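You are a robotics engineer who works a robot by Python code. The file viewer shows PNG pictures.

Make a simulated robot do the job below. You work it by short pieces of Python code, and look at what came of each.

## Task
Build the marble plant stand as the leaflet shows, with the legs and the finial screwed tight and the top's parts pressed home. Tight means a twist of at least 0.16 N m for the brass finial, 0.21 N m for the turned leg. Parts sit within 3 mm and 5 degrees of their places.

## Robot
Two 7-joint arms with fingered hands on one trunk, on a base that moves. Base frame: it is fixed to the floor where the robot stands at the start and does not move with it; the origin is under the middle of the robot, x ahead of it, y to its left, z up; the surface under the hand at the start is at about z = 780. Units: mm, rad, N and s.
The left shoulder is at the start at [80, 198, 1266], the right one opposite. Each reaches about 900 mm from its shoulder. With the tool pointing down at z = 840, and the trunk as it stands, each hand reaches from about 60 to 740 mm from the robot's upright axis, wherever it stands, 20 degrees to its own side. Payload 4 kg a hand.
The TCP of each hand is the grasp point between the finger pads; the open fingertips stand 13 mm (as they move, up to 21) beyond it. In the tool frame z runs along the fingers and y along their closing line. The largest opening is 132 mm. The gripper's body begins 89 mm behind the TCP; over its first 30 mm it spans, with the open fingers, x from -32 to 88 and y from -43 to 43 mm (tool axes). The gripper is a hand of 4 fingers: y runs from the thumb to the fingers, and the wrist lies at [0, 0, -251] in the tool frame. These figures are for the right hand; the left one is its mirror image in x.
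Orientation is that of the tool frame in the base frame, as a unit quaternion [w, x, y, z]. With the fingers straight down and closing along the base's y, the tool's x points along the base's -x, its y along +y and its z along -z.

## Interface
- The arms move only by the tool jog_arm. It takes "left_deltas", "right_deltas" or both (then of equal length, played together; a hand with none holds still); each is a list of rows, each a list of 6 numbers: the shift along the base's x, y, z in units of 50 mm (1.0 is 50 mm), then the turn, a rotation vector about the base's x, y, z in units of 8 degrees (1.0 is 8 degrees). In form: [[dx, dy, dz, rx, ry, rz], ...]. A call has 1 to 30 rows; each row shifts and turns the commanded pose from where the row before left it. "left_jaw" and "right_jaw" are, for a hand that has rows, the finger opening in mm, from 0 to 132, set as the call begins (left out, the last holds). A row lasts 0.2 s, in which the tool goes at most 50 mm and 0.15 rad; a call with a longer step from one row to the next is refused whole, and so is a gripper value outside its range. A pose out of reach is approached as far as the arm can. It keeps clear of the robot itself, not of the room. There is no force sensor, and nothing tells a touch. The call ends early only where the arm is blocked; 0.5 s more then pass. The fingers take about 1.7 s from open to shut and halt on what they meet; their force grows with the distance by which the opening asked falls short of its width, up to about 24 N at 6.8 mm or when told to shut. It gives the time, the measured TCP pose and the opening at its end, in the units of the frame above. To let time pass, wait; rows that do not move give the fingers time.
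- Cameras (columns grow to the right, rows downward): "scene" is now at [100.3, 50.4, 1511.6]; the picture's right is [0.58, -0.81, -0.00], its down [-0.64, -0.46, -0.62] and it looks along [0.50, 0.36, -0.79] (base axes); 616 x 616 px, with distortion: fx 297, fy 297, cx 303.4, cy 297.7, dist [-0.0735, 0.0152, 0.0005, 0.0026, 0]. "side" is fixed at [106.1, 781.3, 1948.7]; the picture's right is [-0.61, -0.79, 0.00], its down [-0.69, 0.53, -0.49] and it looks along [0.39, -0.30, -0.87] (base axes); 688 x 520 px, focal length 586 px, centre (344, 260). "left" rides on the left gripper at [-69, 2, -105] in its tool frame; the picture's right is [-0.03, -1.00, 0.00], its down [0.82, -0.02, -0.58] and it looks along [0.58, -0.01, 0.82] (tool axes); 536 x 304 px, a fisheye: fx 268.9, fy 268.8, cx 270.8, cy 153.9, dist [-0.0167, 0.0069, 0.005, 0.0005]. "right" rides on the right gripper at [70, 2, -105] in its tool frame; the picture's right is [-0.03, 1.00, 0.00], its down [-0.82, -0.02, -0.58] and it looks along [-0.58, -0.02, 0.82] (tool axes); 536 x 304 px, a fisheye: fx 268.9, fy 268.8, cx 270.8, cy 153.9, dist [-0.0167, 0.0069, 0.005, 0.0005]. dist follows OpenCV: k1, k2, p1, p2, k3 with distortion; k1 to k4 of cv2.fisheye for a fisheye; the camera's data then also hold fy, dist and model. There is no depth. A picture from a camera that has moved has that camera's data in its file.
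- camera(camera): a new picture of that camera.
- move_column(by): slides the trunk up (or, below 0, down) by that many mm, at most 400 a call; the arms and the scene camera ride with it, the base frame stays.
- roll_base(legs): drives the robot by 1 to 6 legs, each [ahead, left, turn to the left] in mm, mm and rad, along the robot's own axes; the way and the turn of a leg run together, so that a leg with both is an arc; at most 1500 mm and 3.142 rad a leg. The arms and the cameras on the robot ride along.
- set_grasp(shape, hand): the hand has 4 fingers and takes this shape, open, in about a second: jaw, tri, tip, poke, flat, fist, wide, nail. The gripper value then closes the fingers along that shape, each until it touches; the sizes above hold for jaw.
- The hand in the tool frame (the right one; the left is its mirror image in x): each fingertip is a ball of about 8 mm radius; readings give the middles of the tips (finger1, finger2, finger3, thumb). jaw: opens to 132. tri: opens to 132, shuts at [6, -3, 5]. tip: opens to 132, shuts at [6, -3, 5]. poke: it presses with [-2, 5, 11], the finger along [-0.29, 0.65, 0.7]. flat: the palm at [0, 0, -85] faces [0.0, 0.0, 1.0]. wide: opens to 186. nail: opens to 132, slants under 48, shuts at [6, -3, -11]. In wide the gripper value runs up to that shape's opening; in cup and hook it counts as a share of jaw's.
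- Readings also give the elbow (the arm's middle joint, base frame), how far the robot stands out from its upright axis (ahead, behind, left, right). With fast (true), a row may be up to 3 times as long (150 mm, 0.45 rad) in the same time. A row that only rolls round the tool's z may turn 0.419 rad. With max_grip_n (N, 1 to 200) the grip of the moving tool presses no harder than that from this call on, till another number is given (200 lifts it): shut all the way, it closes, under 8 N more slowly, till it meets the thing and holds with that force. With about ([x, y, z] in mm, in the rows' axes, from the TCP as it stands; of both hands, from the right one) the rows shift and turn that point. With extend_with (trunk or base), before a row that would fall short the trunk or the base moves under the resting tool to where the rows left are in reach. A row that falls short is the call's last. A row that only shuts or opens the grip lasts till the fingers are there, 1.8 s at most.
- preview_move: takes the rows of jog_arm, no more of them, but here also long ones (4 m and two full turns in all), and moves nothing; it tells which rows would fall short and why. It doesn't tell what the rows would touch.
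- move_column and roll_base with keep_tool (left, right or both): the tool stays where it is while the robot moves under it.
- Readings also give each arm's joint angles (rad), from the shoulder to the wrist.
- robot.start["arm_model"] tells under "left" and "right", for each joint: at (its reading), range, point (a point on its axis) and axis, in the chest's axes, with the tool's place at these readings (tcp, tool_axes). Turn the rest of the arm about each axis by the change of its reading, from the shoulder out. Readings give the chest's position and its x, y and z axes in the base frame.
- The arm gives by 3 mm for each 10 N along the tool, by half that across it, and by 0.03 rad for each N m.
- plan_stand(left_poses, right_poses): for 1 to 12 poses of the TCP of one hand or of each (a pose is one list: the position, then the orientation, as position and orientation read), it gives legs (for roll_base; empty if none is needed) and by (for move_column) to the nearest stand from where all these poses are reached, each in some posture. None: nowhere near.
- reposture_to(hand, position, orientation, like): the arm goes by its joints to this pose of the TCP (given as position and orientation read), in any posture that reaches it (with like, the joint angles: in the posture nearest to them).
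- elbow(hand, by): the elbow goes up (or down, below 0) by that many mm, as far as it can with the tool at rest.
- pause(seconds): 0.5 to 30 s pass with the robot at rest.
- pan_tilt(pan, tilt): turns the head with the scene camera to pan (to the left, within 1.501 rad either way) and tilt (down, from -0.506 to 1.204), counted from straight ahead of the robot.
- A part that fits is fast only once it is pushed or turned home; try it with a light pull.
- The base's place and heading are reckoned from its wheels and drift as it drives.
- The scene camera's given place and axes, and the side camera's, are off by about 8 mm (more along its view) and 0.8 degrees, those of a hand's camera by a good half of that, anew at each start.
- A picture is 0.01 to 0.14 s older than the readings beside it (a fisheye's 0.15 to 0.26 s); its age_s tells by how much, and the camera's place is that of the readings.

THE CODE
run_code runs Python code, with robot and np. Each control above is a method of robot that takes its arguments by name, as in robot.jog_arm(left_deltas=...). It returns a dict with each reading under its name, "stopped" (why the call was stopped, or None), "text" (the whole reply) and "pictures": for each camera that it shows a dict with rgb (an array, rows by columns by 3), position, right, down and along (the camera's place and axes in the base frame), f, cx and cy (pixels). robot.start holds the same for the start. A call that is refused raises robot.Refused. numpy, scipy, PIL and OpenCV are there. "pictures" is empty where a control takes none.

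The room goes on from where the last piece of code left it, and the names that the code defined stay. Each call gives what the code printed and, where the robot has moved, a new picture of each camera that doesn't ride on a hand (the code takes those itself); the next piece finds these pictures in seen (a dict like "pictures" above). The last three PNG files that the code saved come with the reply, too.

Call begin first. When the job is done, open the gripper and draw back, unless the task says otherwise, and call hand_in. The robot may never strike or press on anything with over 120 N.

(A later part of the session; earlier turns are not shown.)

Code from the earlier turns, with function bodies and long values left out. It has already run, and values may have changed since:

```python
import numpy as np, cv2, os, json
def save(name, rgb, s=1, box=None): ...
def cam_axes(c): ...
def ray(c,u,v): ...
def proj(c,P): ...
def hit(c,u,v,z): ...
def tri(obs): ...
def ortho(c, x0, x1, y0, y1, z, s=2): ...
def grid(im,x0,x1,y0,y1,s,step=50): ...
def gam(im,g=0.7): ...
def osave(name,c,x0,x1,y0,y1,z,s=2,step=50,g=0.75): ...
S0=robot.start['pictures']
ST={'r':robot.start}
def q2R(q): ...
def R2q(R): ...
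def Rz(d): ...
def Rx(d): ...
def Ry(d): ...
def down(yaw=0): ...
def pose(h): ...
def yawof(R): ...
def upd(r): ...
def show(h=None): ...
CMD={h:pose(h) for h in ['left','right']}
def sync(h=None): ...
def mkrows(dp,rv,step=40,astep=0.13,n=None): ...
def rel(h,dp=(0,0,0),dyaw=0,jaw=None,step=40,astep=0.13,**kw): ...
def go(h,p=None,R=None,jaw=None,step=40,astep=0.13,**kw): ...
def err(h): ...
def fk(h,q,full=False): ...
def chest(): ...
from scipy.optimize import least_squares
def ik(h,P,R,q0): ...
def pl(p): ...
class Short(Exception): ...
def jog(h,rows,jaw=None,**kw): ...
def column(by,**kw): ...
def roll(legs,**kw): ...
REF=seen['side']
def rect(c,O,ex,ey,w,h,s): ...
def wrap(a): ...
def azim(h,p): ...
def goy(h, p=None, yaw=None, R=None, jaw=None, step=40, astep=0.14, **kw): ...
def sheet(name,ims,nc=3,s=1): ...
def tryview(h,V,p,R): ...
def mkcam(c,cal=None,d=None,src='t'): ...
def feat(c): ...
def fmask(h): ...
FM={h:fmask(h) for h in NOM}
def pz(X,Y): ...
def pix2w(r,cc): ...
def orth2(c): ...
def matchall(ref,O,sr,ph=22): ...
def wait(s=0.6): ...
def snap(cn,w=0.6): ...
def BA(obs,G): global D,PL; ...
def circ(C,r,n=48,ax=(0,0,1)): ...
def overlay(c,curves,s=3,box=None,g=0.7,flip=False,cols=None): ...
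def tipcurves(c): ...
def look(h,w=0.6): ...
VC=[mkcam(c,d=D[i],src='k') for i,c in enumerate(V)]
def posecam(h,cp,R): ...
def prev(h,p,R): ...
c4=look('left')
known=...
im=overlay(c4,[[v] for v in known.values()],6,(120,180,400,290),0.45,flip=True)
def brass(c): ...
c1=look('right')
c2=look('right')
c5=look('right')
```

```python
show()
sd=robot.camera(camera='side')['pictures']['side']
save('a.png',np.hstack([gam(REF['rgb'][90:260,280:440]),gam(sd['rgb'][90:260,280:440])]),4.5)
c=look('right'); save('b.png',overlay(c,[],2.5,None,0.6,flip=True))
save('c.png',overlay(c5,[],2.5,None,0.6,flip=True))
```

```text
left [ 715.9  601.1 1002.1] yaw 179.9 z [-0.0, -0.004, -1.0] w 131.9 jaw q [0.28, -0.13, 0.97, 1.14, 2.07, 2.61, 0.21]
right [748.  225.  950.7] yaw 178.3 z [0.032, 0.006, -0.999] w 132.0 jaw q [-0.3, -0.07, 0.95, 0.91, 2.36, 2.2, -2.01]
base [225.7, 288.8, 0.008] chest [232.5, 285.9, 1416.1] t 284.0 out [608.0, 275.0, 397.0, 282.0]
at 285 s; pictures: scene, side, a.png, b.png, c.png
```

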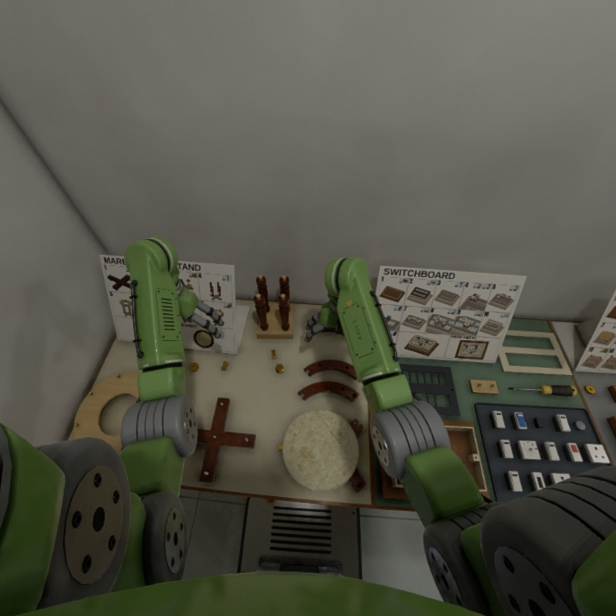

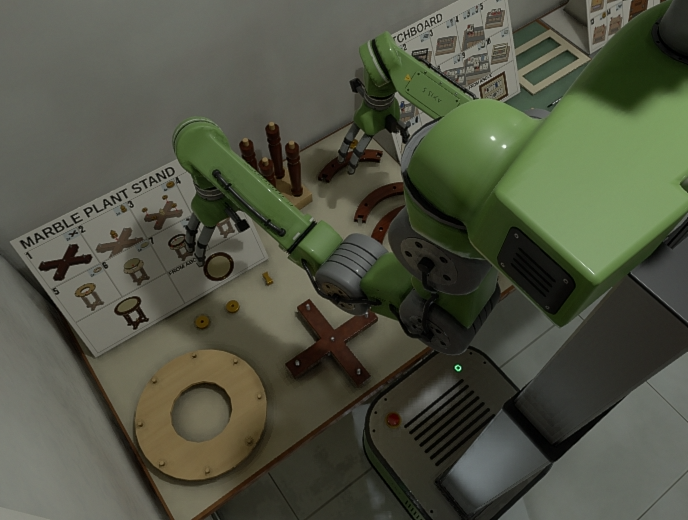

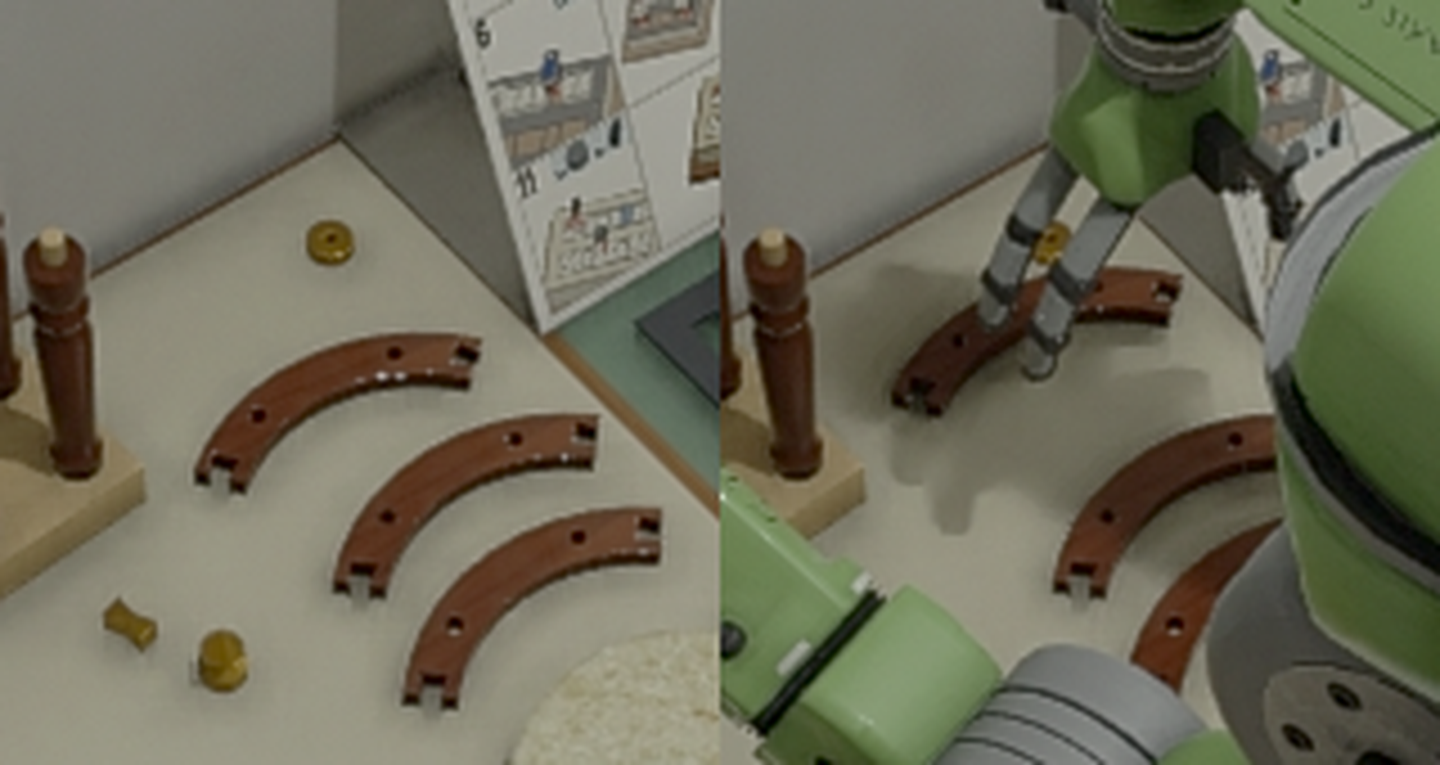

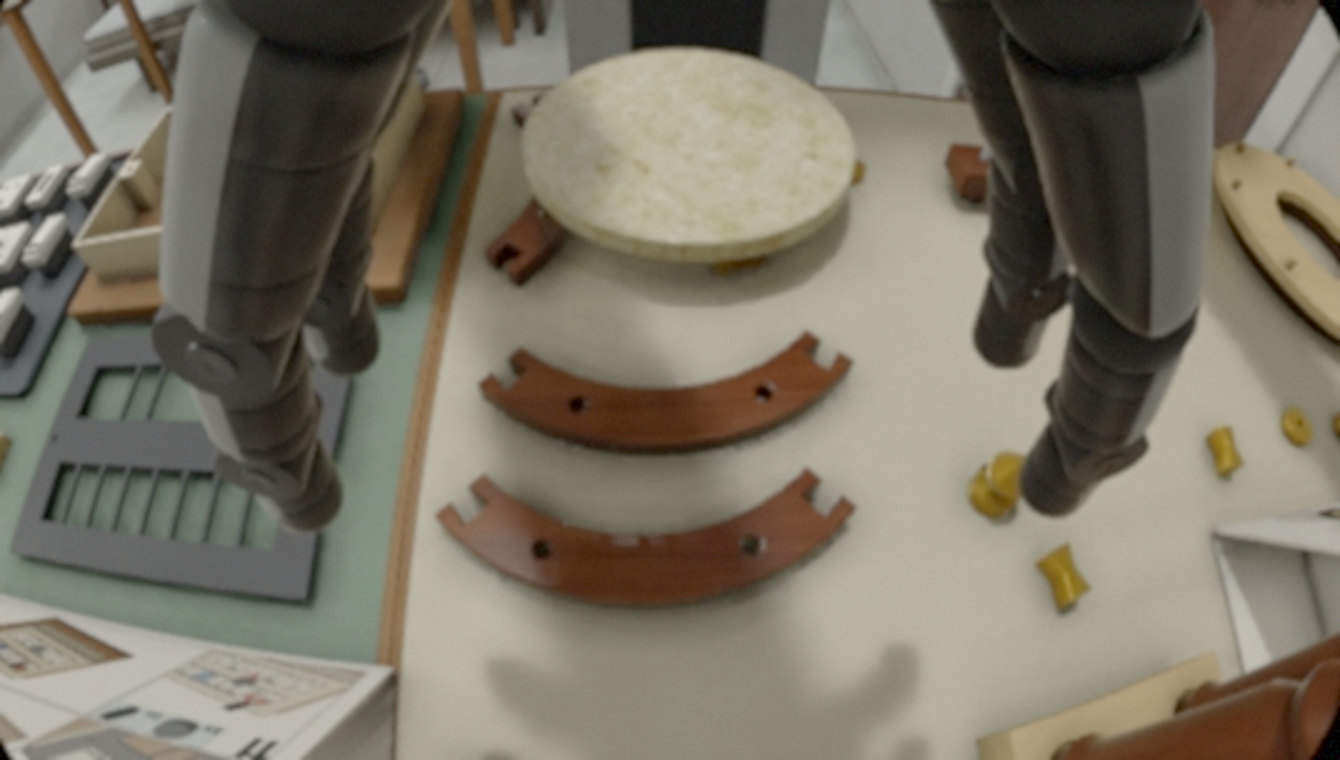

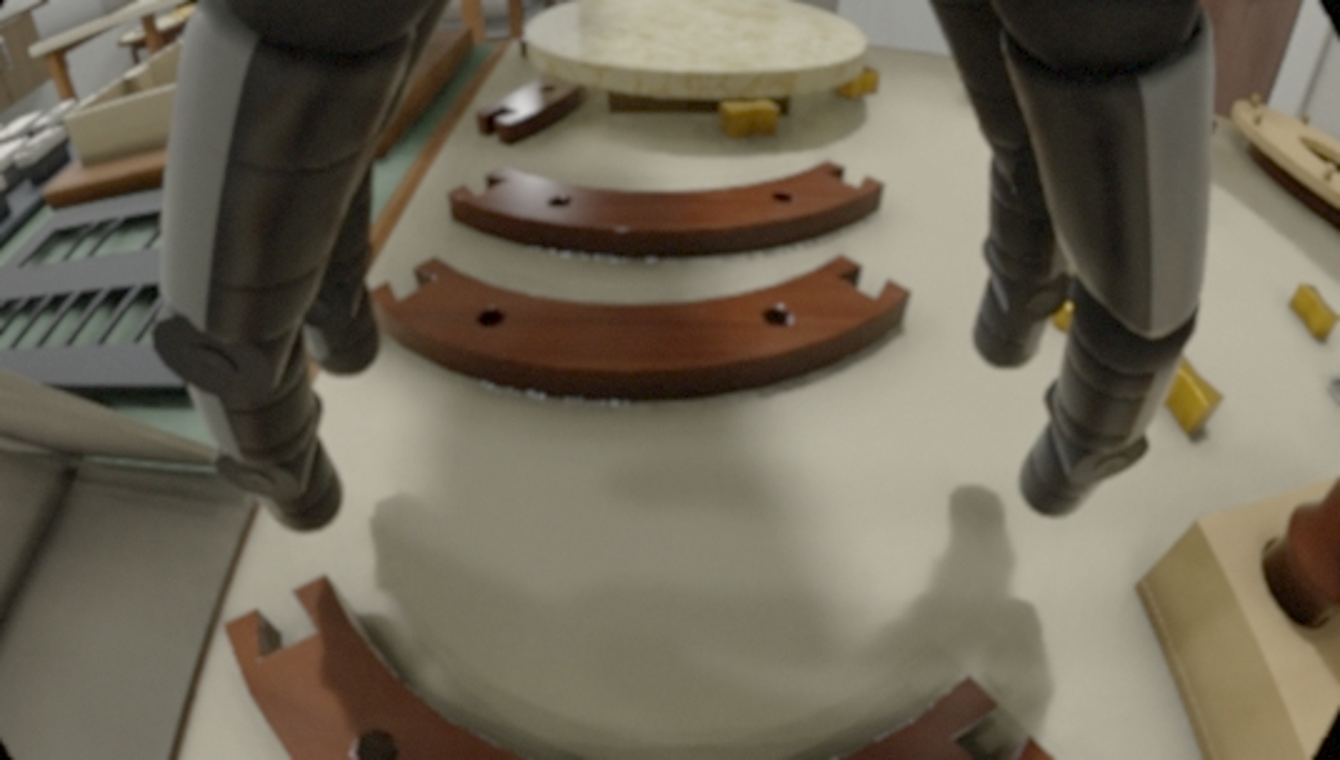

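```python
import functools
_goy=goy
def goy(h,p=None,yaw=None,R=None,jaw=None,step=20,astep=0.14,**kw): return _goy(h,p,yaw,R,jaw,step,astep,**kw)
goy('right',[720,200,1000],90); goy('right',[700,60,1040],0)
roll([[-130,0,0]])
upd(robot.pan_tilt(pan=-0.9,tilt=0.8)); wait()
s1=robot.camera(camera='scene')['pictures']['scene']; save('a.png',gam(s1['rgb']),2)
upd(robot.pan_tilt(pan=0.05,tilt=0.95)); sync()
goy('left',[600,780,960],270); goy('left',[600,800,900],270); show()
c=look('left'); save('b.png',overlay(c,[],2.5,None,0.6,flip=True))
```

```text
left [598.3 800.8 898.7] yaw -89.8 z [-0.001, 0.004, -1.0] w 131.9 jaw q [0.64, 0.55, 0.11, 0.96, 2.49, 1.98, 1.85]
right [ 563.9   58.6 1041.7] yaw 0.0 z [-0.028, -0.002, -1.0] w 132.0 jaw q [0.09, -0.39, 1.38, 0.97, 2.04, 2.65, 0.39]
base [96.0, 285.0, 0.005] chest [100.4, 286.2, 1426.9] t 300.3 out [588.0, 275.0, 567.0, 313.0]
at 301 s; pictures: scene, side, a.png, b.png
```

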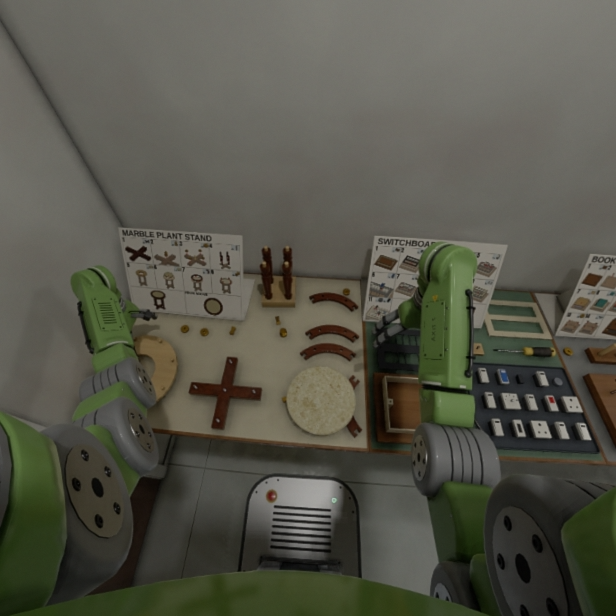

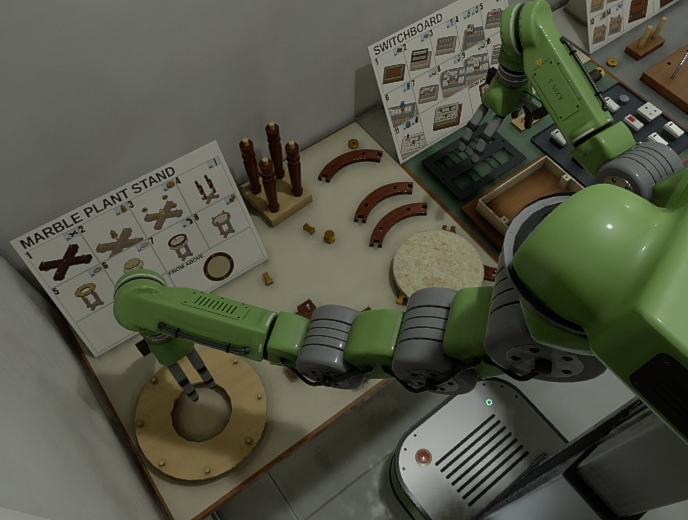

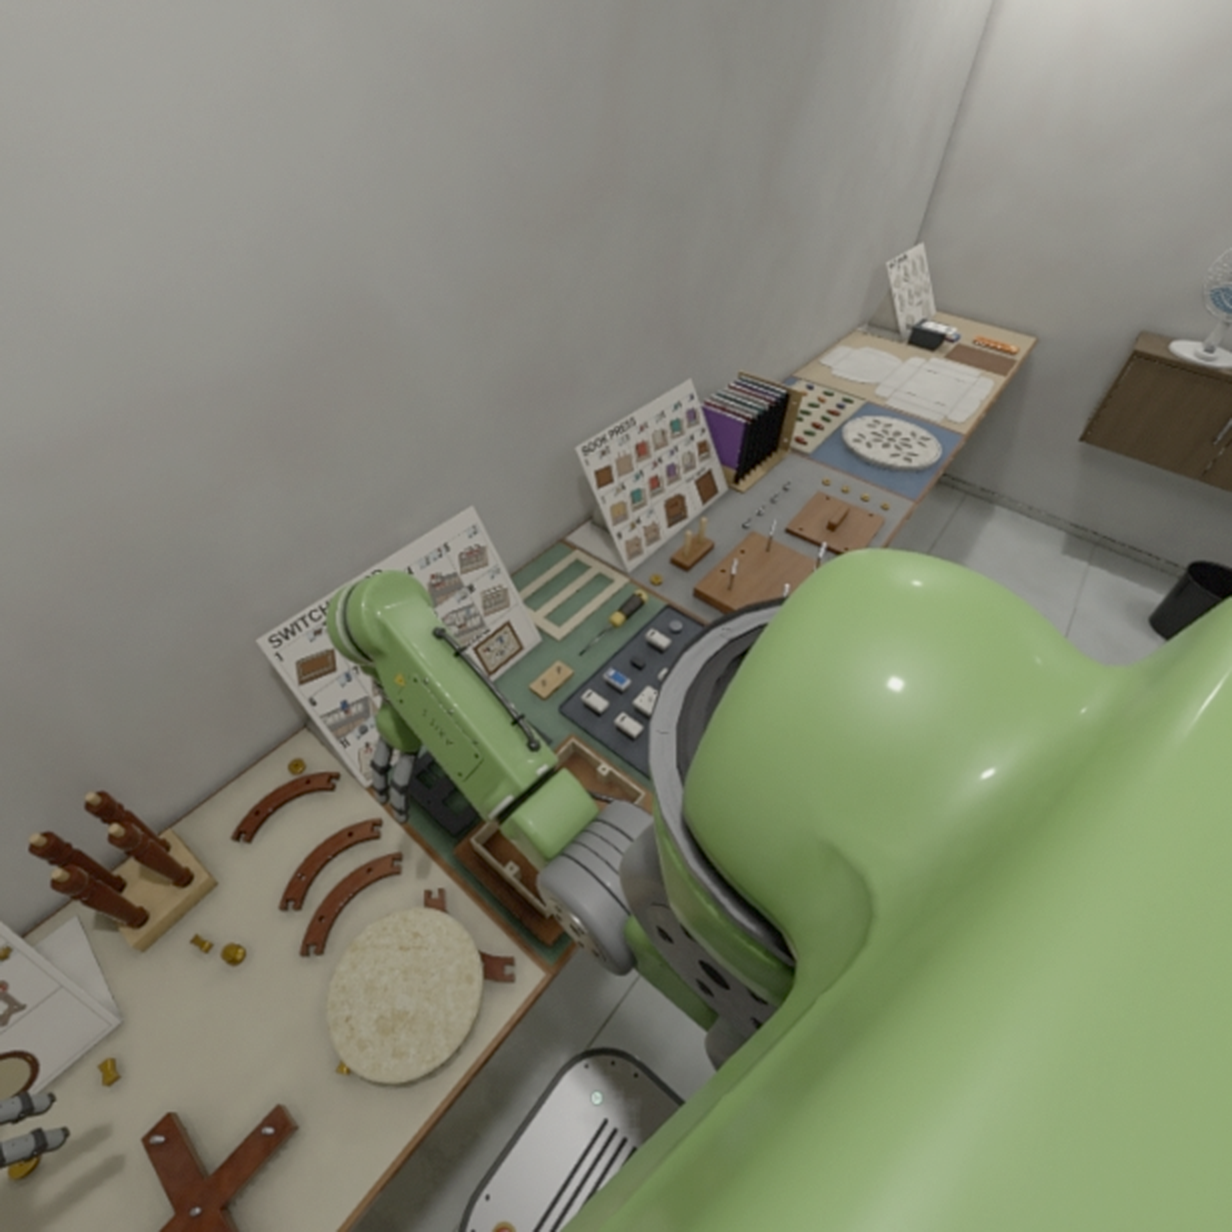

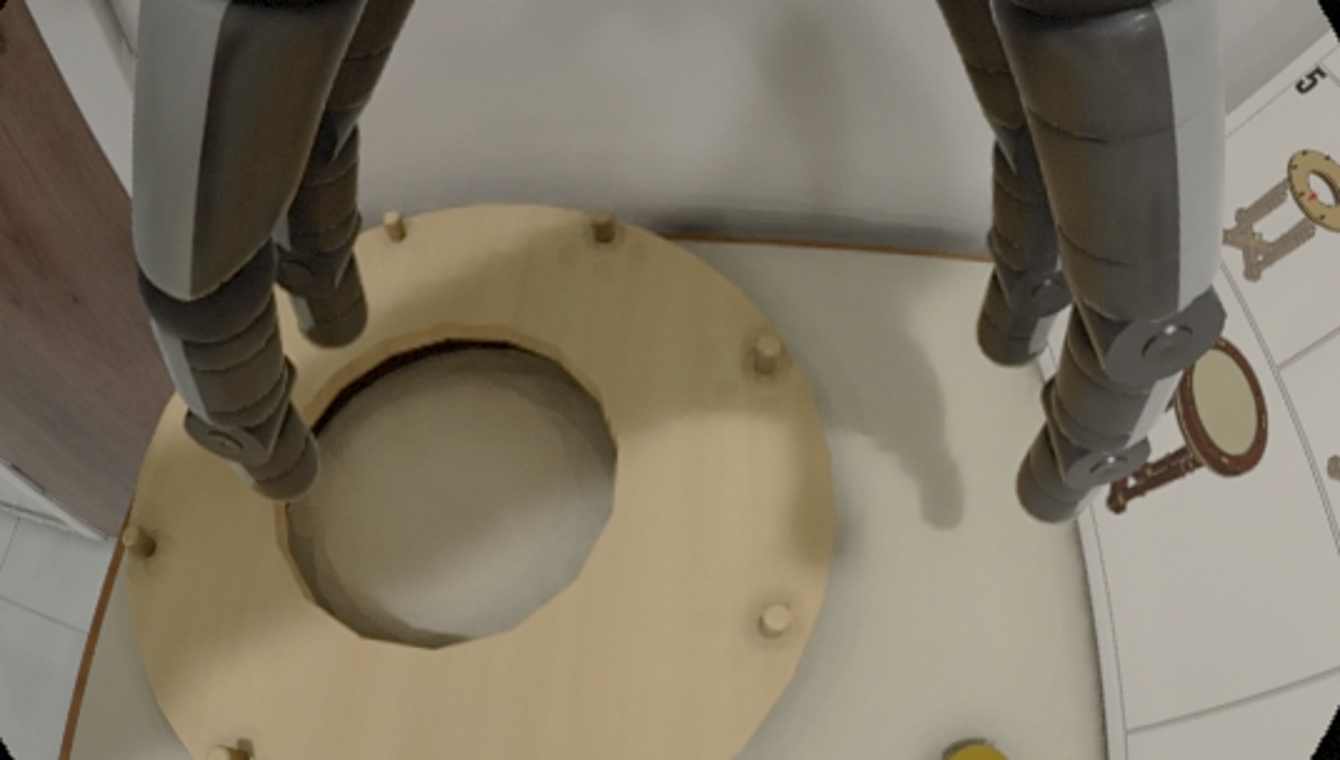

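```python
print('disc',hit(REF,611,62,786),hit(s1,328,289.5,786))
print('leg foot',hit(S0['scene'],345,432,0))
c=S0['scene']
for n,uv in dict(baseFL=(268,490),baseF=(330,495),baseFR=(374,545),baseR=(360,600),baseL=(243,525)).items(): print(n,hit(c,*uv,250))
for n,uv in dict(l1=(326,695),l2=(833,738),l3=(1162,692)).items():
    print(n,hit(c2_low if 'c2_low' in globals() else c4,536-uv[0]/2.5,304-uv[1]/2.5,0))
save('a.png',overlay(c4,[],2.5,None,0.6,flip=True))
goy('left',[560,640,1000],200)
upd(robot.pan_tilt(pan=-0.3,tilt=1.0)); 
roll([[-250,0,0]]); show()
```

```text
disc [ 675.94 -597.06  786.  ] [ 678.75 -571.79  786.  ]
leg foot [507.67  97.75   0.  ]
baseFL [ 99.92 211.41 250.  ]
baseF [219.67  19.53 250.  ]
baseFR [ 180.88 -181.45  250.  ]
baseR [  31.55 -212.66  250.  ]
baseL [-35.32 213.42 250.  ]
l1 [ 912.07 1082.03    0.  ]
l2 [896.99 246.23   0.  ]
l3 [ 885.08 -402.06    0.  ]
left [ 304.   637.3 1002.1] yaw -159.9 z [0.004, 0.003, -1.0] w 131.9 jaw q [0.38, -0.09, 0.8, 1.3, 2.01, 2.68, 0.4]
right [ 308.    54.6 1042.1] yaw -0.0 z [-0.028, 0.0, -1.0] w 132.0 jaw q [0.09, -0.39, 1.38, 0.97, 2.04, 2.65, 0.39]
base [-158.2, 281.5, 0.004] chest [-157.9, 283.2, 1427.8] t 306.9 out [529.0, 275.0, 440.0, 314.0]
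at 307 s; pictures: scene, side, a.png
```

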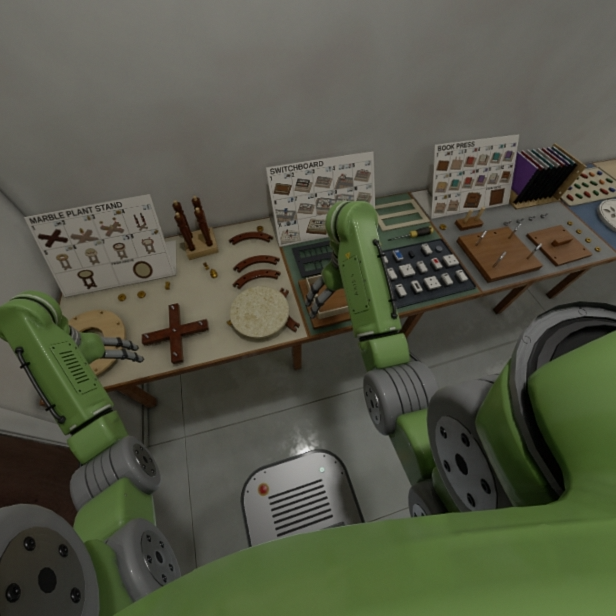

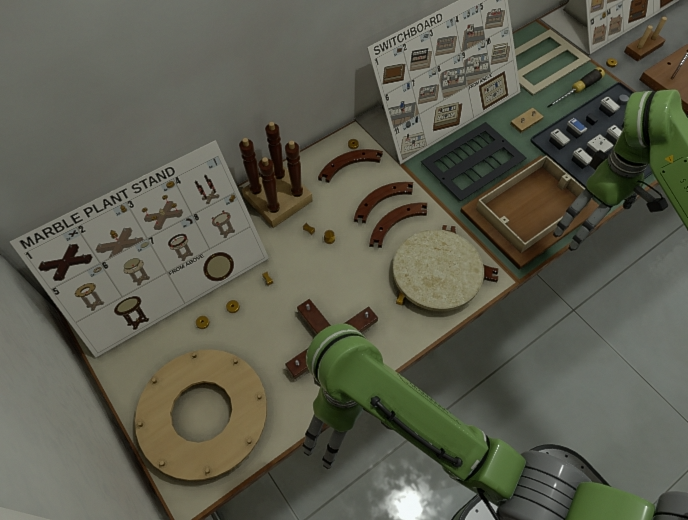

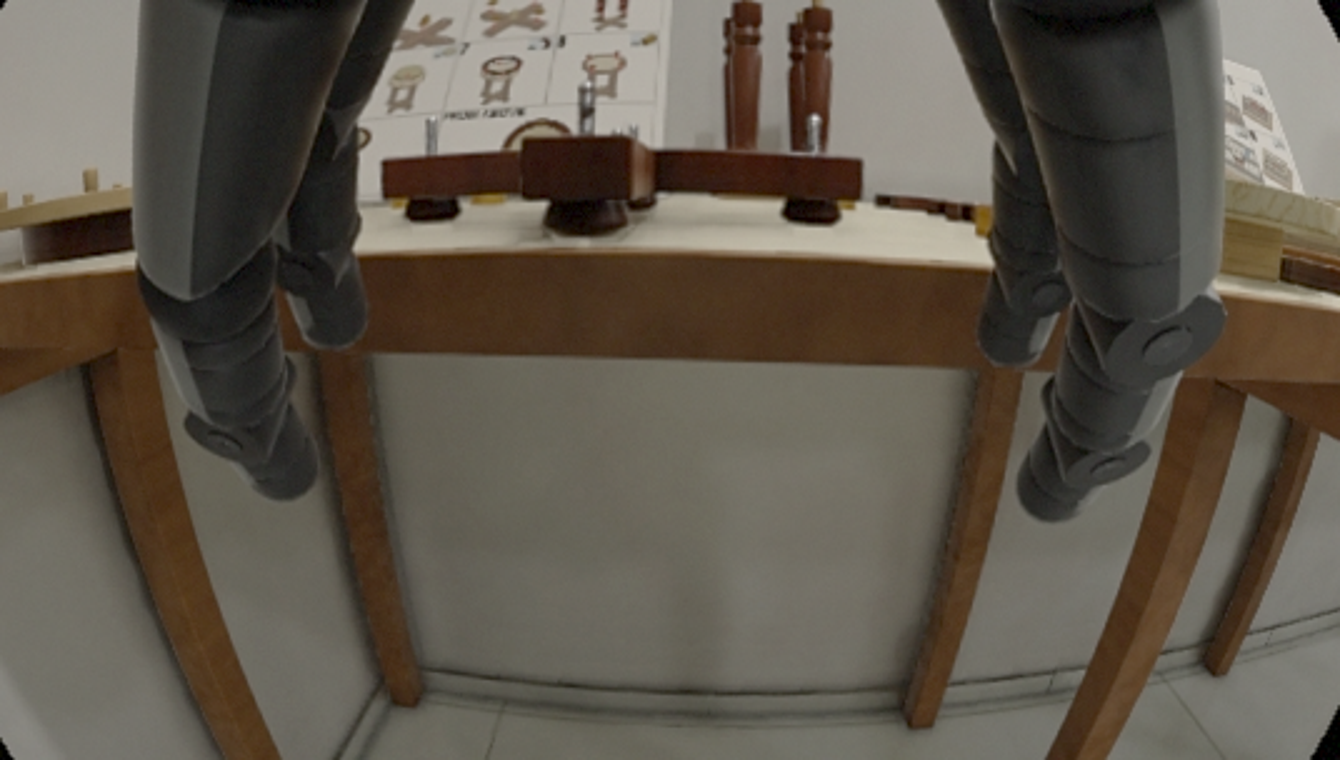

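```python
def settle(h,tol=2.5,atol=0.6):
    wait(0.5); e=err(h)
    if np.linalg.norm(e[:3])>tol or np.linalg.norm(e[3:])>atol:
        p,R=CMD[h]; sync(h); go(h,p,R,step=8); wait(0.5); print('settle',h,e,'->',err(h))
roll([[260,150,0]]); goy('right',[560,200,1040],0)
goy('left',[660,680,920],180); goy('left',[660,680,860],180,step=10)
cc=look('left'); show()
goy('left',[600,680,1020],180)
roll([[0,-1100,0]]); show()
upd(robot.pan_tilt(pan=0.0,tilt=0.9)); sync()
goy('left',[620,-560,1000],180)
c=look('left'); save('a.png',overlay(cc,[],2.5,None,0.7,flip=True)); save('b.png',overlay(c,[[[676,-590,786]]],2.5,None,0.7,flip=True))
```

```text
left [659.5 678.3 859.6] yaw 179.9 z [0.002, 0.002, -1.0] w 131.9 jaw q [0.11, 0.31, 0.22, 1.06, 2.52, 1.93, 0.84]
right [ 555.8  200.3 1040.9] yaw -0.1 z [0.0, 0.0, -1.0] w 132.0 jaw q [0.09, -0.51, 1.41, 1.07, 2.09, 2.58, 0.44]
base [110.7, 432.5, 0.003] chest [110.0, 429.7, 1430.0] t 315.1 out [613.0, 275.0, 331.0, 313.0]
left [ 597.5 -406.1 1026.8] yaw 179.7 z [0.0, 0.002, -1.0] w 131.9 jaw q [0.12, -0.14, 0.94, 1.23, 1.96, 2.73, 0.27]
right [ 551.6 -884.1 1042.3] yaw -0.7 z [0.002, 0.004, -1.0] w 132.0 jaw q [0.09, -0.51, 1.41, 1.07, 2.09, 2.58, 0.44]
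base [102.7, -654.7, -0.001] chest [108.0, -650.7, 1432.9] t 323.3 out [546.0, 275.0, 330.0, 315.0]
at 327 s; pictures: scene, side, a.png, b.png
```

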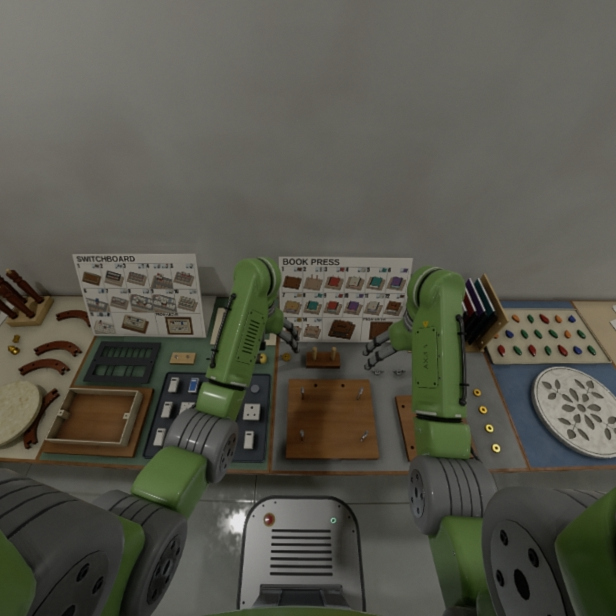

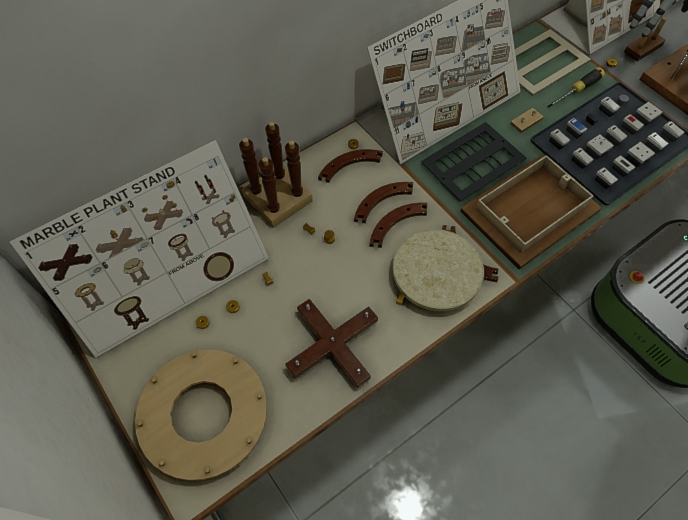

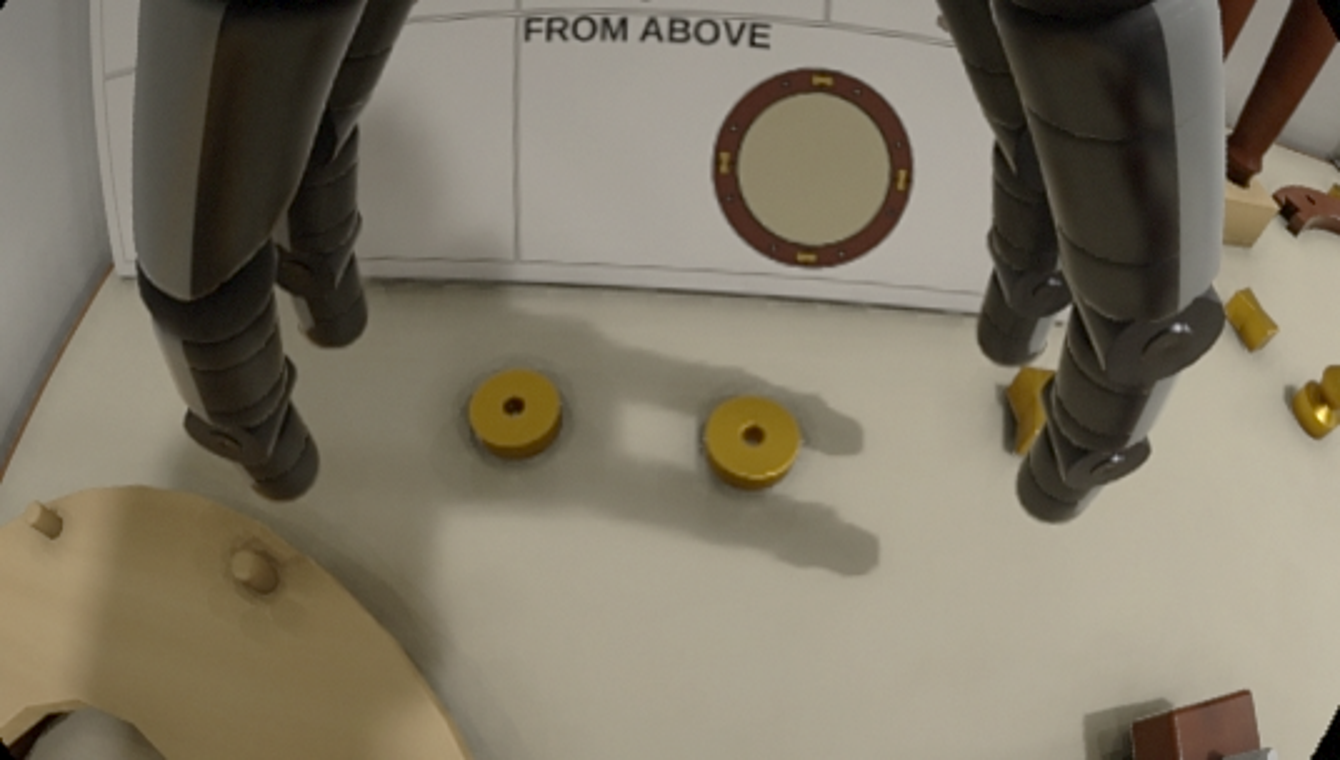

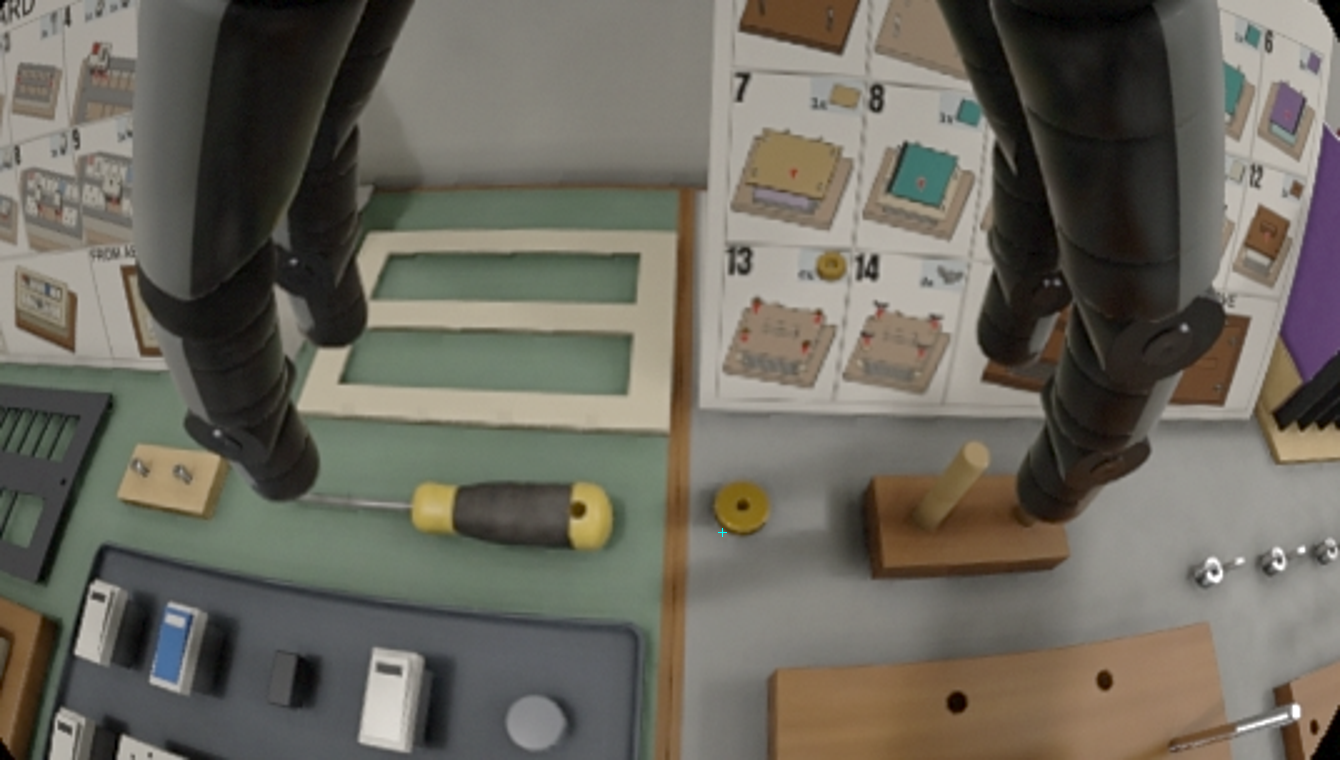

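```python
def grip(h,jaw,n=1,**kw):
    r=jog(h,[[0,0,0,0,0,0]]*n,jaw,**kw); return r
def shape(h,s): 
    r=upd(robot.set_grasp(shape=s,hand=h)); return r
def tips(h): return np.array(ST['r'][h+'_fingertips'])
ims=[]
for s in ['jaw','tri','tip','nail']:
    shape('left',s)
    for w in [60,40,28,14,0]:
        grip('left',w); wait(0.5); print(s,w,ST['r']['left_width'],ST['r']['left_fingertips'])
        if w==28: ims.append(gam(look('left',0)['rgb'])[::-1,::-1])
shape('left','jaw')
sheet('a.png',ims,2,1.4); print(err('left'))
```

```text
jaw 60 59.4 [[-17.5, 37.1, 5.4], [18.4, 36.9, 5.6], [18.2, -38.2, 5.9], [-18.4, -38.6, 5.2]]
jaw 40 38.5 [[-18.1, 27.8, 5.3], [18.5, 28.0, 4.9], [17.7, -28.4, 4.8], [-17.9, -28.6, 6.9]]
jaw 28 27.8 [[-18.2, 21.5, 4.7], [17.3, 21.7, 4.4], [18.3, -21.9, 4.5], [-18.5, -21.8, 5.1]]
jaw 14 13.5 [[-17.8, 14.2, 4.8], [17.0, 13.1, 5.4], [17.6, -14.4, 5.1], [-17.8, -15.2, 4.8]]
jaw 0 0.2 [[-18.2, 3.8, 4.7], [17.8, 5.1, 5.1], [18.0, -4.9, 5.4], [-18.2, -5.3, 3.9]]
tri 60 59.3 [[-17.5, 36.9, 5.3], [18.1, 38.0, 5.3], [18.2, -38.4, 5.5], [-17.4, -37.8, 4.9]]
tri 40 39.9 [[-18.6, 27.4, 5.2], [18.6, 27.3, 5.3], [17.9, -28.2, 4.9], [-17.8, -28.0, 4.7]]
tri 28 27.9 [[-18.5, 21.5, 4.7], [18.9, 21.3, 4.9], [18.4, -22.7, 5.2], [-18.3, -21.4, 6.0]]
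tri 14 13.4 [[-17.5, 13.8, 5.4], [17.1, 15.2, 4.8], [17.3, -15.2, 4.9], [-17.9, -15.0, 5.1]]
tri 0 0.0 [[-18.1, 5.2, 5.3], [18.4, 4.7, 3.7], [17.5, -4.9, 4.3], [-18.6, -3.3, 5.6]]
tip 60 59.6 [[-18.5, 37.8, 4.9], [18.2, 37.1, 4.8], [18.1, -37.5, 4.4], [-18.1, -38.3, 4.6]]
tip 40 39.9 [[-18.3, 28.0, 4.6], [18.4, 26.9, 4.9], [18.3, -27.6, 5.6], [-17.3, -27.4, 4.7]]
tip 28 28.2 [[-17.7, 21.4, 5.0], [17.7, 22.2, 4.9], [18.1, -22.4, 4.9], [-17.5, -22.2, 4.9]]
tip 14 15.6 [[-17.9, 15.0, 4.9], [18.3, 15.1, 5.4], [18.3, -14.8, 6.0], [-17.5, -15.3, 5.4]]
tip 0 0.0 [[-18.7, 4.7, 3.6], [18.0, 4.2, 5.2], [17.5, -6.1, 4.9], [-18.4, -3.7, 3.5]]
nail 60 59.3 [[-17.3, 38.2, -2.7], [18.7, 38.5, -3.4], [17.9, -37.8, -3.2], [-17.8, -38.3, -2.9]]
nail 40 39.5 [[-17.9, 28.0, -10.7], [18.7, 27.7, -11.7], [18.4, -27.4, -9.9], [-17.5, -27.9, -11.2]]
nail 28 27.2 [[-18.5, 22.3, -11.5], [17.6, 20.6, -10.9], [18.5, -22.4, -10.8], [-18.7, -22.2, -10.3]]
nail 14 13.1 [[-17.4, 14.4, -10.5], [17.7, 15.5, -11.4], [17.5, -14.6, -10.8], [-17.7, -15.2, -9.9]]
nail 0 0.2 [[-18.3, 5.5, -11.7], [17.0, 4.9, -11.3], [18.8, -5.9, -10.8], [-18.1, -5.0, -12.2]]
[-0.5  -2.2   0.1   0.23 -0.    0.23]
at 371 s; pictures: scene, side, a.png
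```

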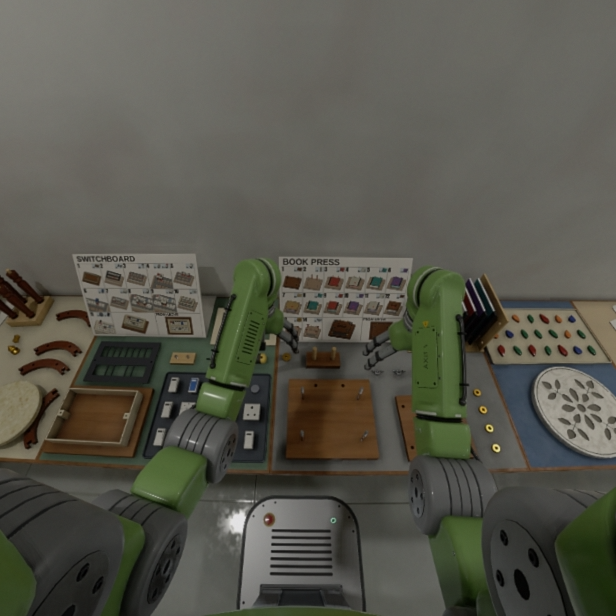

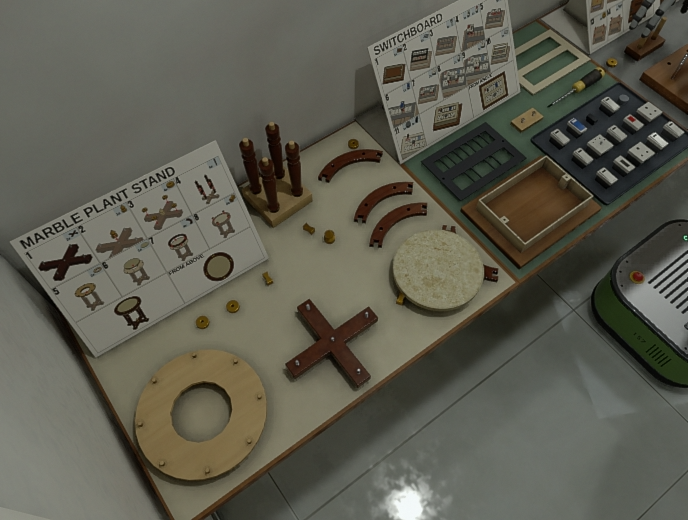

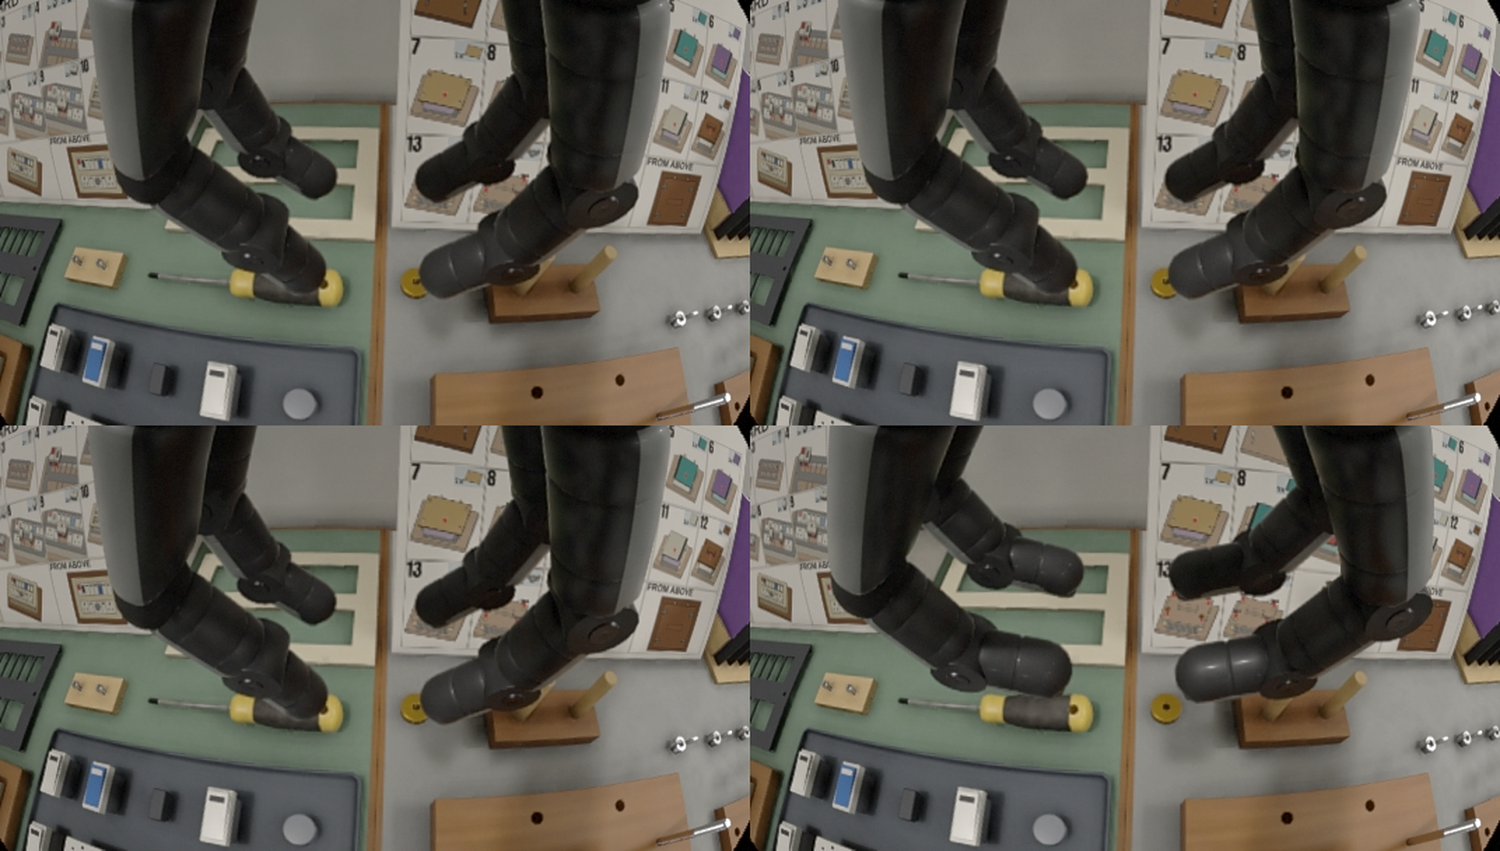

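```python
from scipy.ndimage import map_coordinates
def cimg(c):
    if '_f' not in c:
        im=np.sqrt(c['rgb'].astype(np.float32)/255.); c['_f']=cv2.GaussianBlur(im,(0,0),0.6)
    return c['_f']
def edge_obs(c,P,T,sr,wt=None,pol=0):
    # search along image normals for the strongest colour edge
    uv=proj(c,P); t=proj(c,P+0.2*T)-uv; t/=np.linalg.norm(t,axis=1,keepdims=True)+1e-12; n=np.c_[t[:,1],-t[:,0]]
    s=np.arange(-sr-1,sr+1.01,0.25); g=uv[:,None]+n[:,None]*s[None,:,None]
    f=cimg(c); H,W=f.shape[:2]
    prof=np.stack([map_coordinates(f[...,k],[g[...,1],g[...,0]],order=1,mode='nearest') for k in range(3)],-1)
    d=prof[:,4:]-prof[:,:-4]; s2=s[2:-2]
    e=np.linalg.norm(d,axis=2) if wt is None else (np.abs(d@np.array(wt)) if pol==0 else np.maximum(pol*(d@np.array(wt)),0))
    ew=e*np.exp(-0.5*(s2/(sr*1.2))**2)
    k=ew.argmax(1); ok=(k>1)&(k<len(s2)-2); k=np.clip(k,2,len(s2)-3); i=np.arange(len(P))
    w=np.stack([e[i,k+j] for j in(-2,-1,0,1,2)],1); off=((w-w.min(1,keepdims=True))@np.array([-2,-1,0,1,2.]))/((w-w.min(1,keepdims=True)).sum(1)+1e-9)
    so=s2[k]+0.25*off
    ok&=(e[i,k]>0.02)&(uv[:,0]>3)&(uv[:,0]<W-4)&(uv[:,1]>3)&(uv[:,1]<H-4)
    if 'hand' in c:
        m=fingermask(c); ok&=m[np.clip(uv[:,1].astype(int),0,H-1),np.clip(uv[:,0].astype(int),0,W-1)]==0
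    return uv+n*so[:,None],n,ok,e[i,k]
def fingermask(c):
    if '_m' not in c:
        if abs(c['tips'][0][1])>70 and abs(c['tips'][0][2]-5)<3: c['_m']=1-FM[c['hand']]
        else:
            im=c['rgb'].astype(float); mx=im.max(2); mn=im.min(2)
            m=((mx-mn<0.3*mx+3)&(mx<85)).astype(np.uint8); m=cv2.morphologyEx(m,cv2.MORPH_OPEN,np.ones((7,7),np.uint8))
            c['_m']=cv2.dilate(m,np.ones((7,7),np.uint8))
    return c['_m']
def fit(cams,model,x0,free=None,srs=(5,3,2,1.5),wt=None,pol=0,prior=None,verbose=True):
    # model(x,c) -> (P,T); free: indices to fit
    x=np.array(x0,float); free=list(range(len(x))) if free is None else list(free); x00=x.copy()
    for sr in srs:
        ob=[]
        for c in cams:
            P,T=model(x,c); ob.append(edge_obs(c,P,T,sr,wt,pol))
        def f(y):
            xx=x.copy(); xx[free]=y; out=[]
            for c,(q,n,ok,e) in zip(cams,ob):
                P,T=model(xx,c); out.append((((proj(c,P)-q)*n).sum(1)*np.minimum(e/0.06,1))[ok])
            out.append((y-x00[free])*(0.02 if prior is None else 0.3/np.array(prior)))
            return np.concatenate(out)
        s=least_squares(f,x[free],loss='cauchy',f_scale=max(0.3,sr/5)); x[free]=s.x
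    if verbose: print('fit',x,'n',len(s.fun),'med px %.2f'%np.median(np.abs(s.fun)))
    return x
def arcpts(C,r,a0,a1,n):
    a=np.linspace(a0,a1,n); return np.array(C,float)+r*np.c_[np.cos(a),np.sin(a),0*a], np.c_[-np.sin(a),np.cos(a),0*a]
def cat(*L): return np.vstack([l[0] for l in L]),np.vstack([l[1] for l in L])
def cylsil(x,c):
    # x: cx,cy,ztop,r,h ; far half of the top rim and near half of the bottom rim
    a=np.arctan2(c['position'][1]-x[1],c['position'][0]-x[0])
    return cat(arcpts([x[0],x[1],x[2]],x[3],a+1.6,a+2*np.pi-1.6,24),arcpts([x[0],x[1],x[2]-x[4]],x[3],a-1.4,a+1.4,24))
def holem(x,c): return arcpts(x[:3],x[3],0,2*np.pi*23/24,24)
def zoom(c,P,curves=(),hw=40,s=6,g=0.7):
    u,v=np.round(proj(c,P)).astype(int); return overlay(c,curves,s,(u-hw,v-hw,u+hw,v+hw),g,flip=True)
BR=(0.5,0.5,-1.0)
W=[]
for p,y in [([660,-600,900],180),([690,-590,885],215),([690,-605,885],145)]:
    goy('left',p,y,step=10); W.append(look('left'))
P0=hit(c,536-742/2.5,304-506/2.5,789); print(P0)
xd=fit(W,cylsil,[P0[0],P0[1],789,14,9],wt=BR); xh=fit(W,holem,[xd[0],xd[1],xd[2],3.3],srs=(2,1.5,1))
P1=hit(cc,536-753/2.5,304-435/2.5,xd[2]); xo=fit([cc],cylsil,[P1[0],P1[1],xd[2],14,9],free=[0,1,3,4],wt=BR); xoh=fit([cc],holem,[xo[0],xo[1],xo[2],3.3],free=[0,1,3],srs=(2,1.5,1))
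sheet('a.png',[zoom(k,xd[:3],[circ(xd[:3],xd[3]),circ(xd[:3]-[0,0,xd[4]],xd[3]),circ(xh[:3],xh[3])]) for k in W]+[zoom(W[0],xd[:3]),zoom(cc,xo[:3]),zoom(cc,xo[:3],[circ(xo[:3],xo[3]),circ(xoh[:3],xoh[3])])],3)
save('b.png',overlay(W[0],[],2.5,flip=True))
```

```text
[ 690.22 -599.03  789.  ]
fit [ 692.08 -599.85  786.3    13.88    4.54] n 149 med px 0.30
fit [ 691.87 -599.98  787.55    3.14] n 76 med px 0.29
fit [690.26 653.78 786.3   13.77   4.51] n 52 med px 0.14
fit [690.77 653.41 786.3    3.1 ] n 27 med px 0.14
at 380 s; pictures: scene, side, a.png, b.png
```

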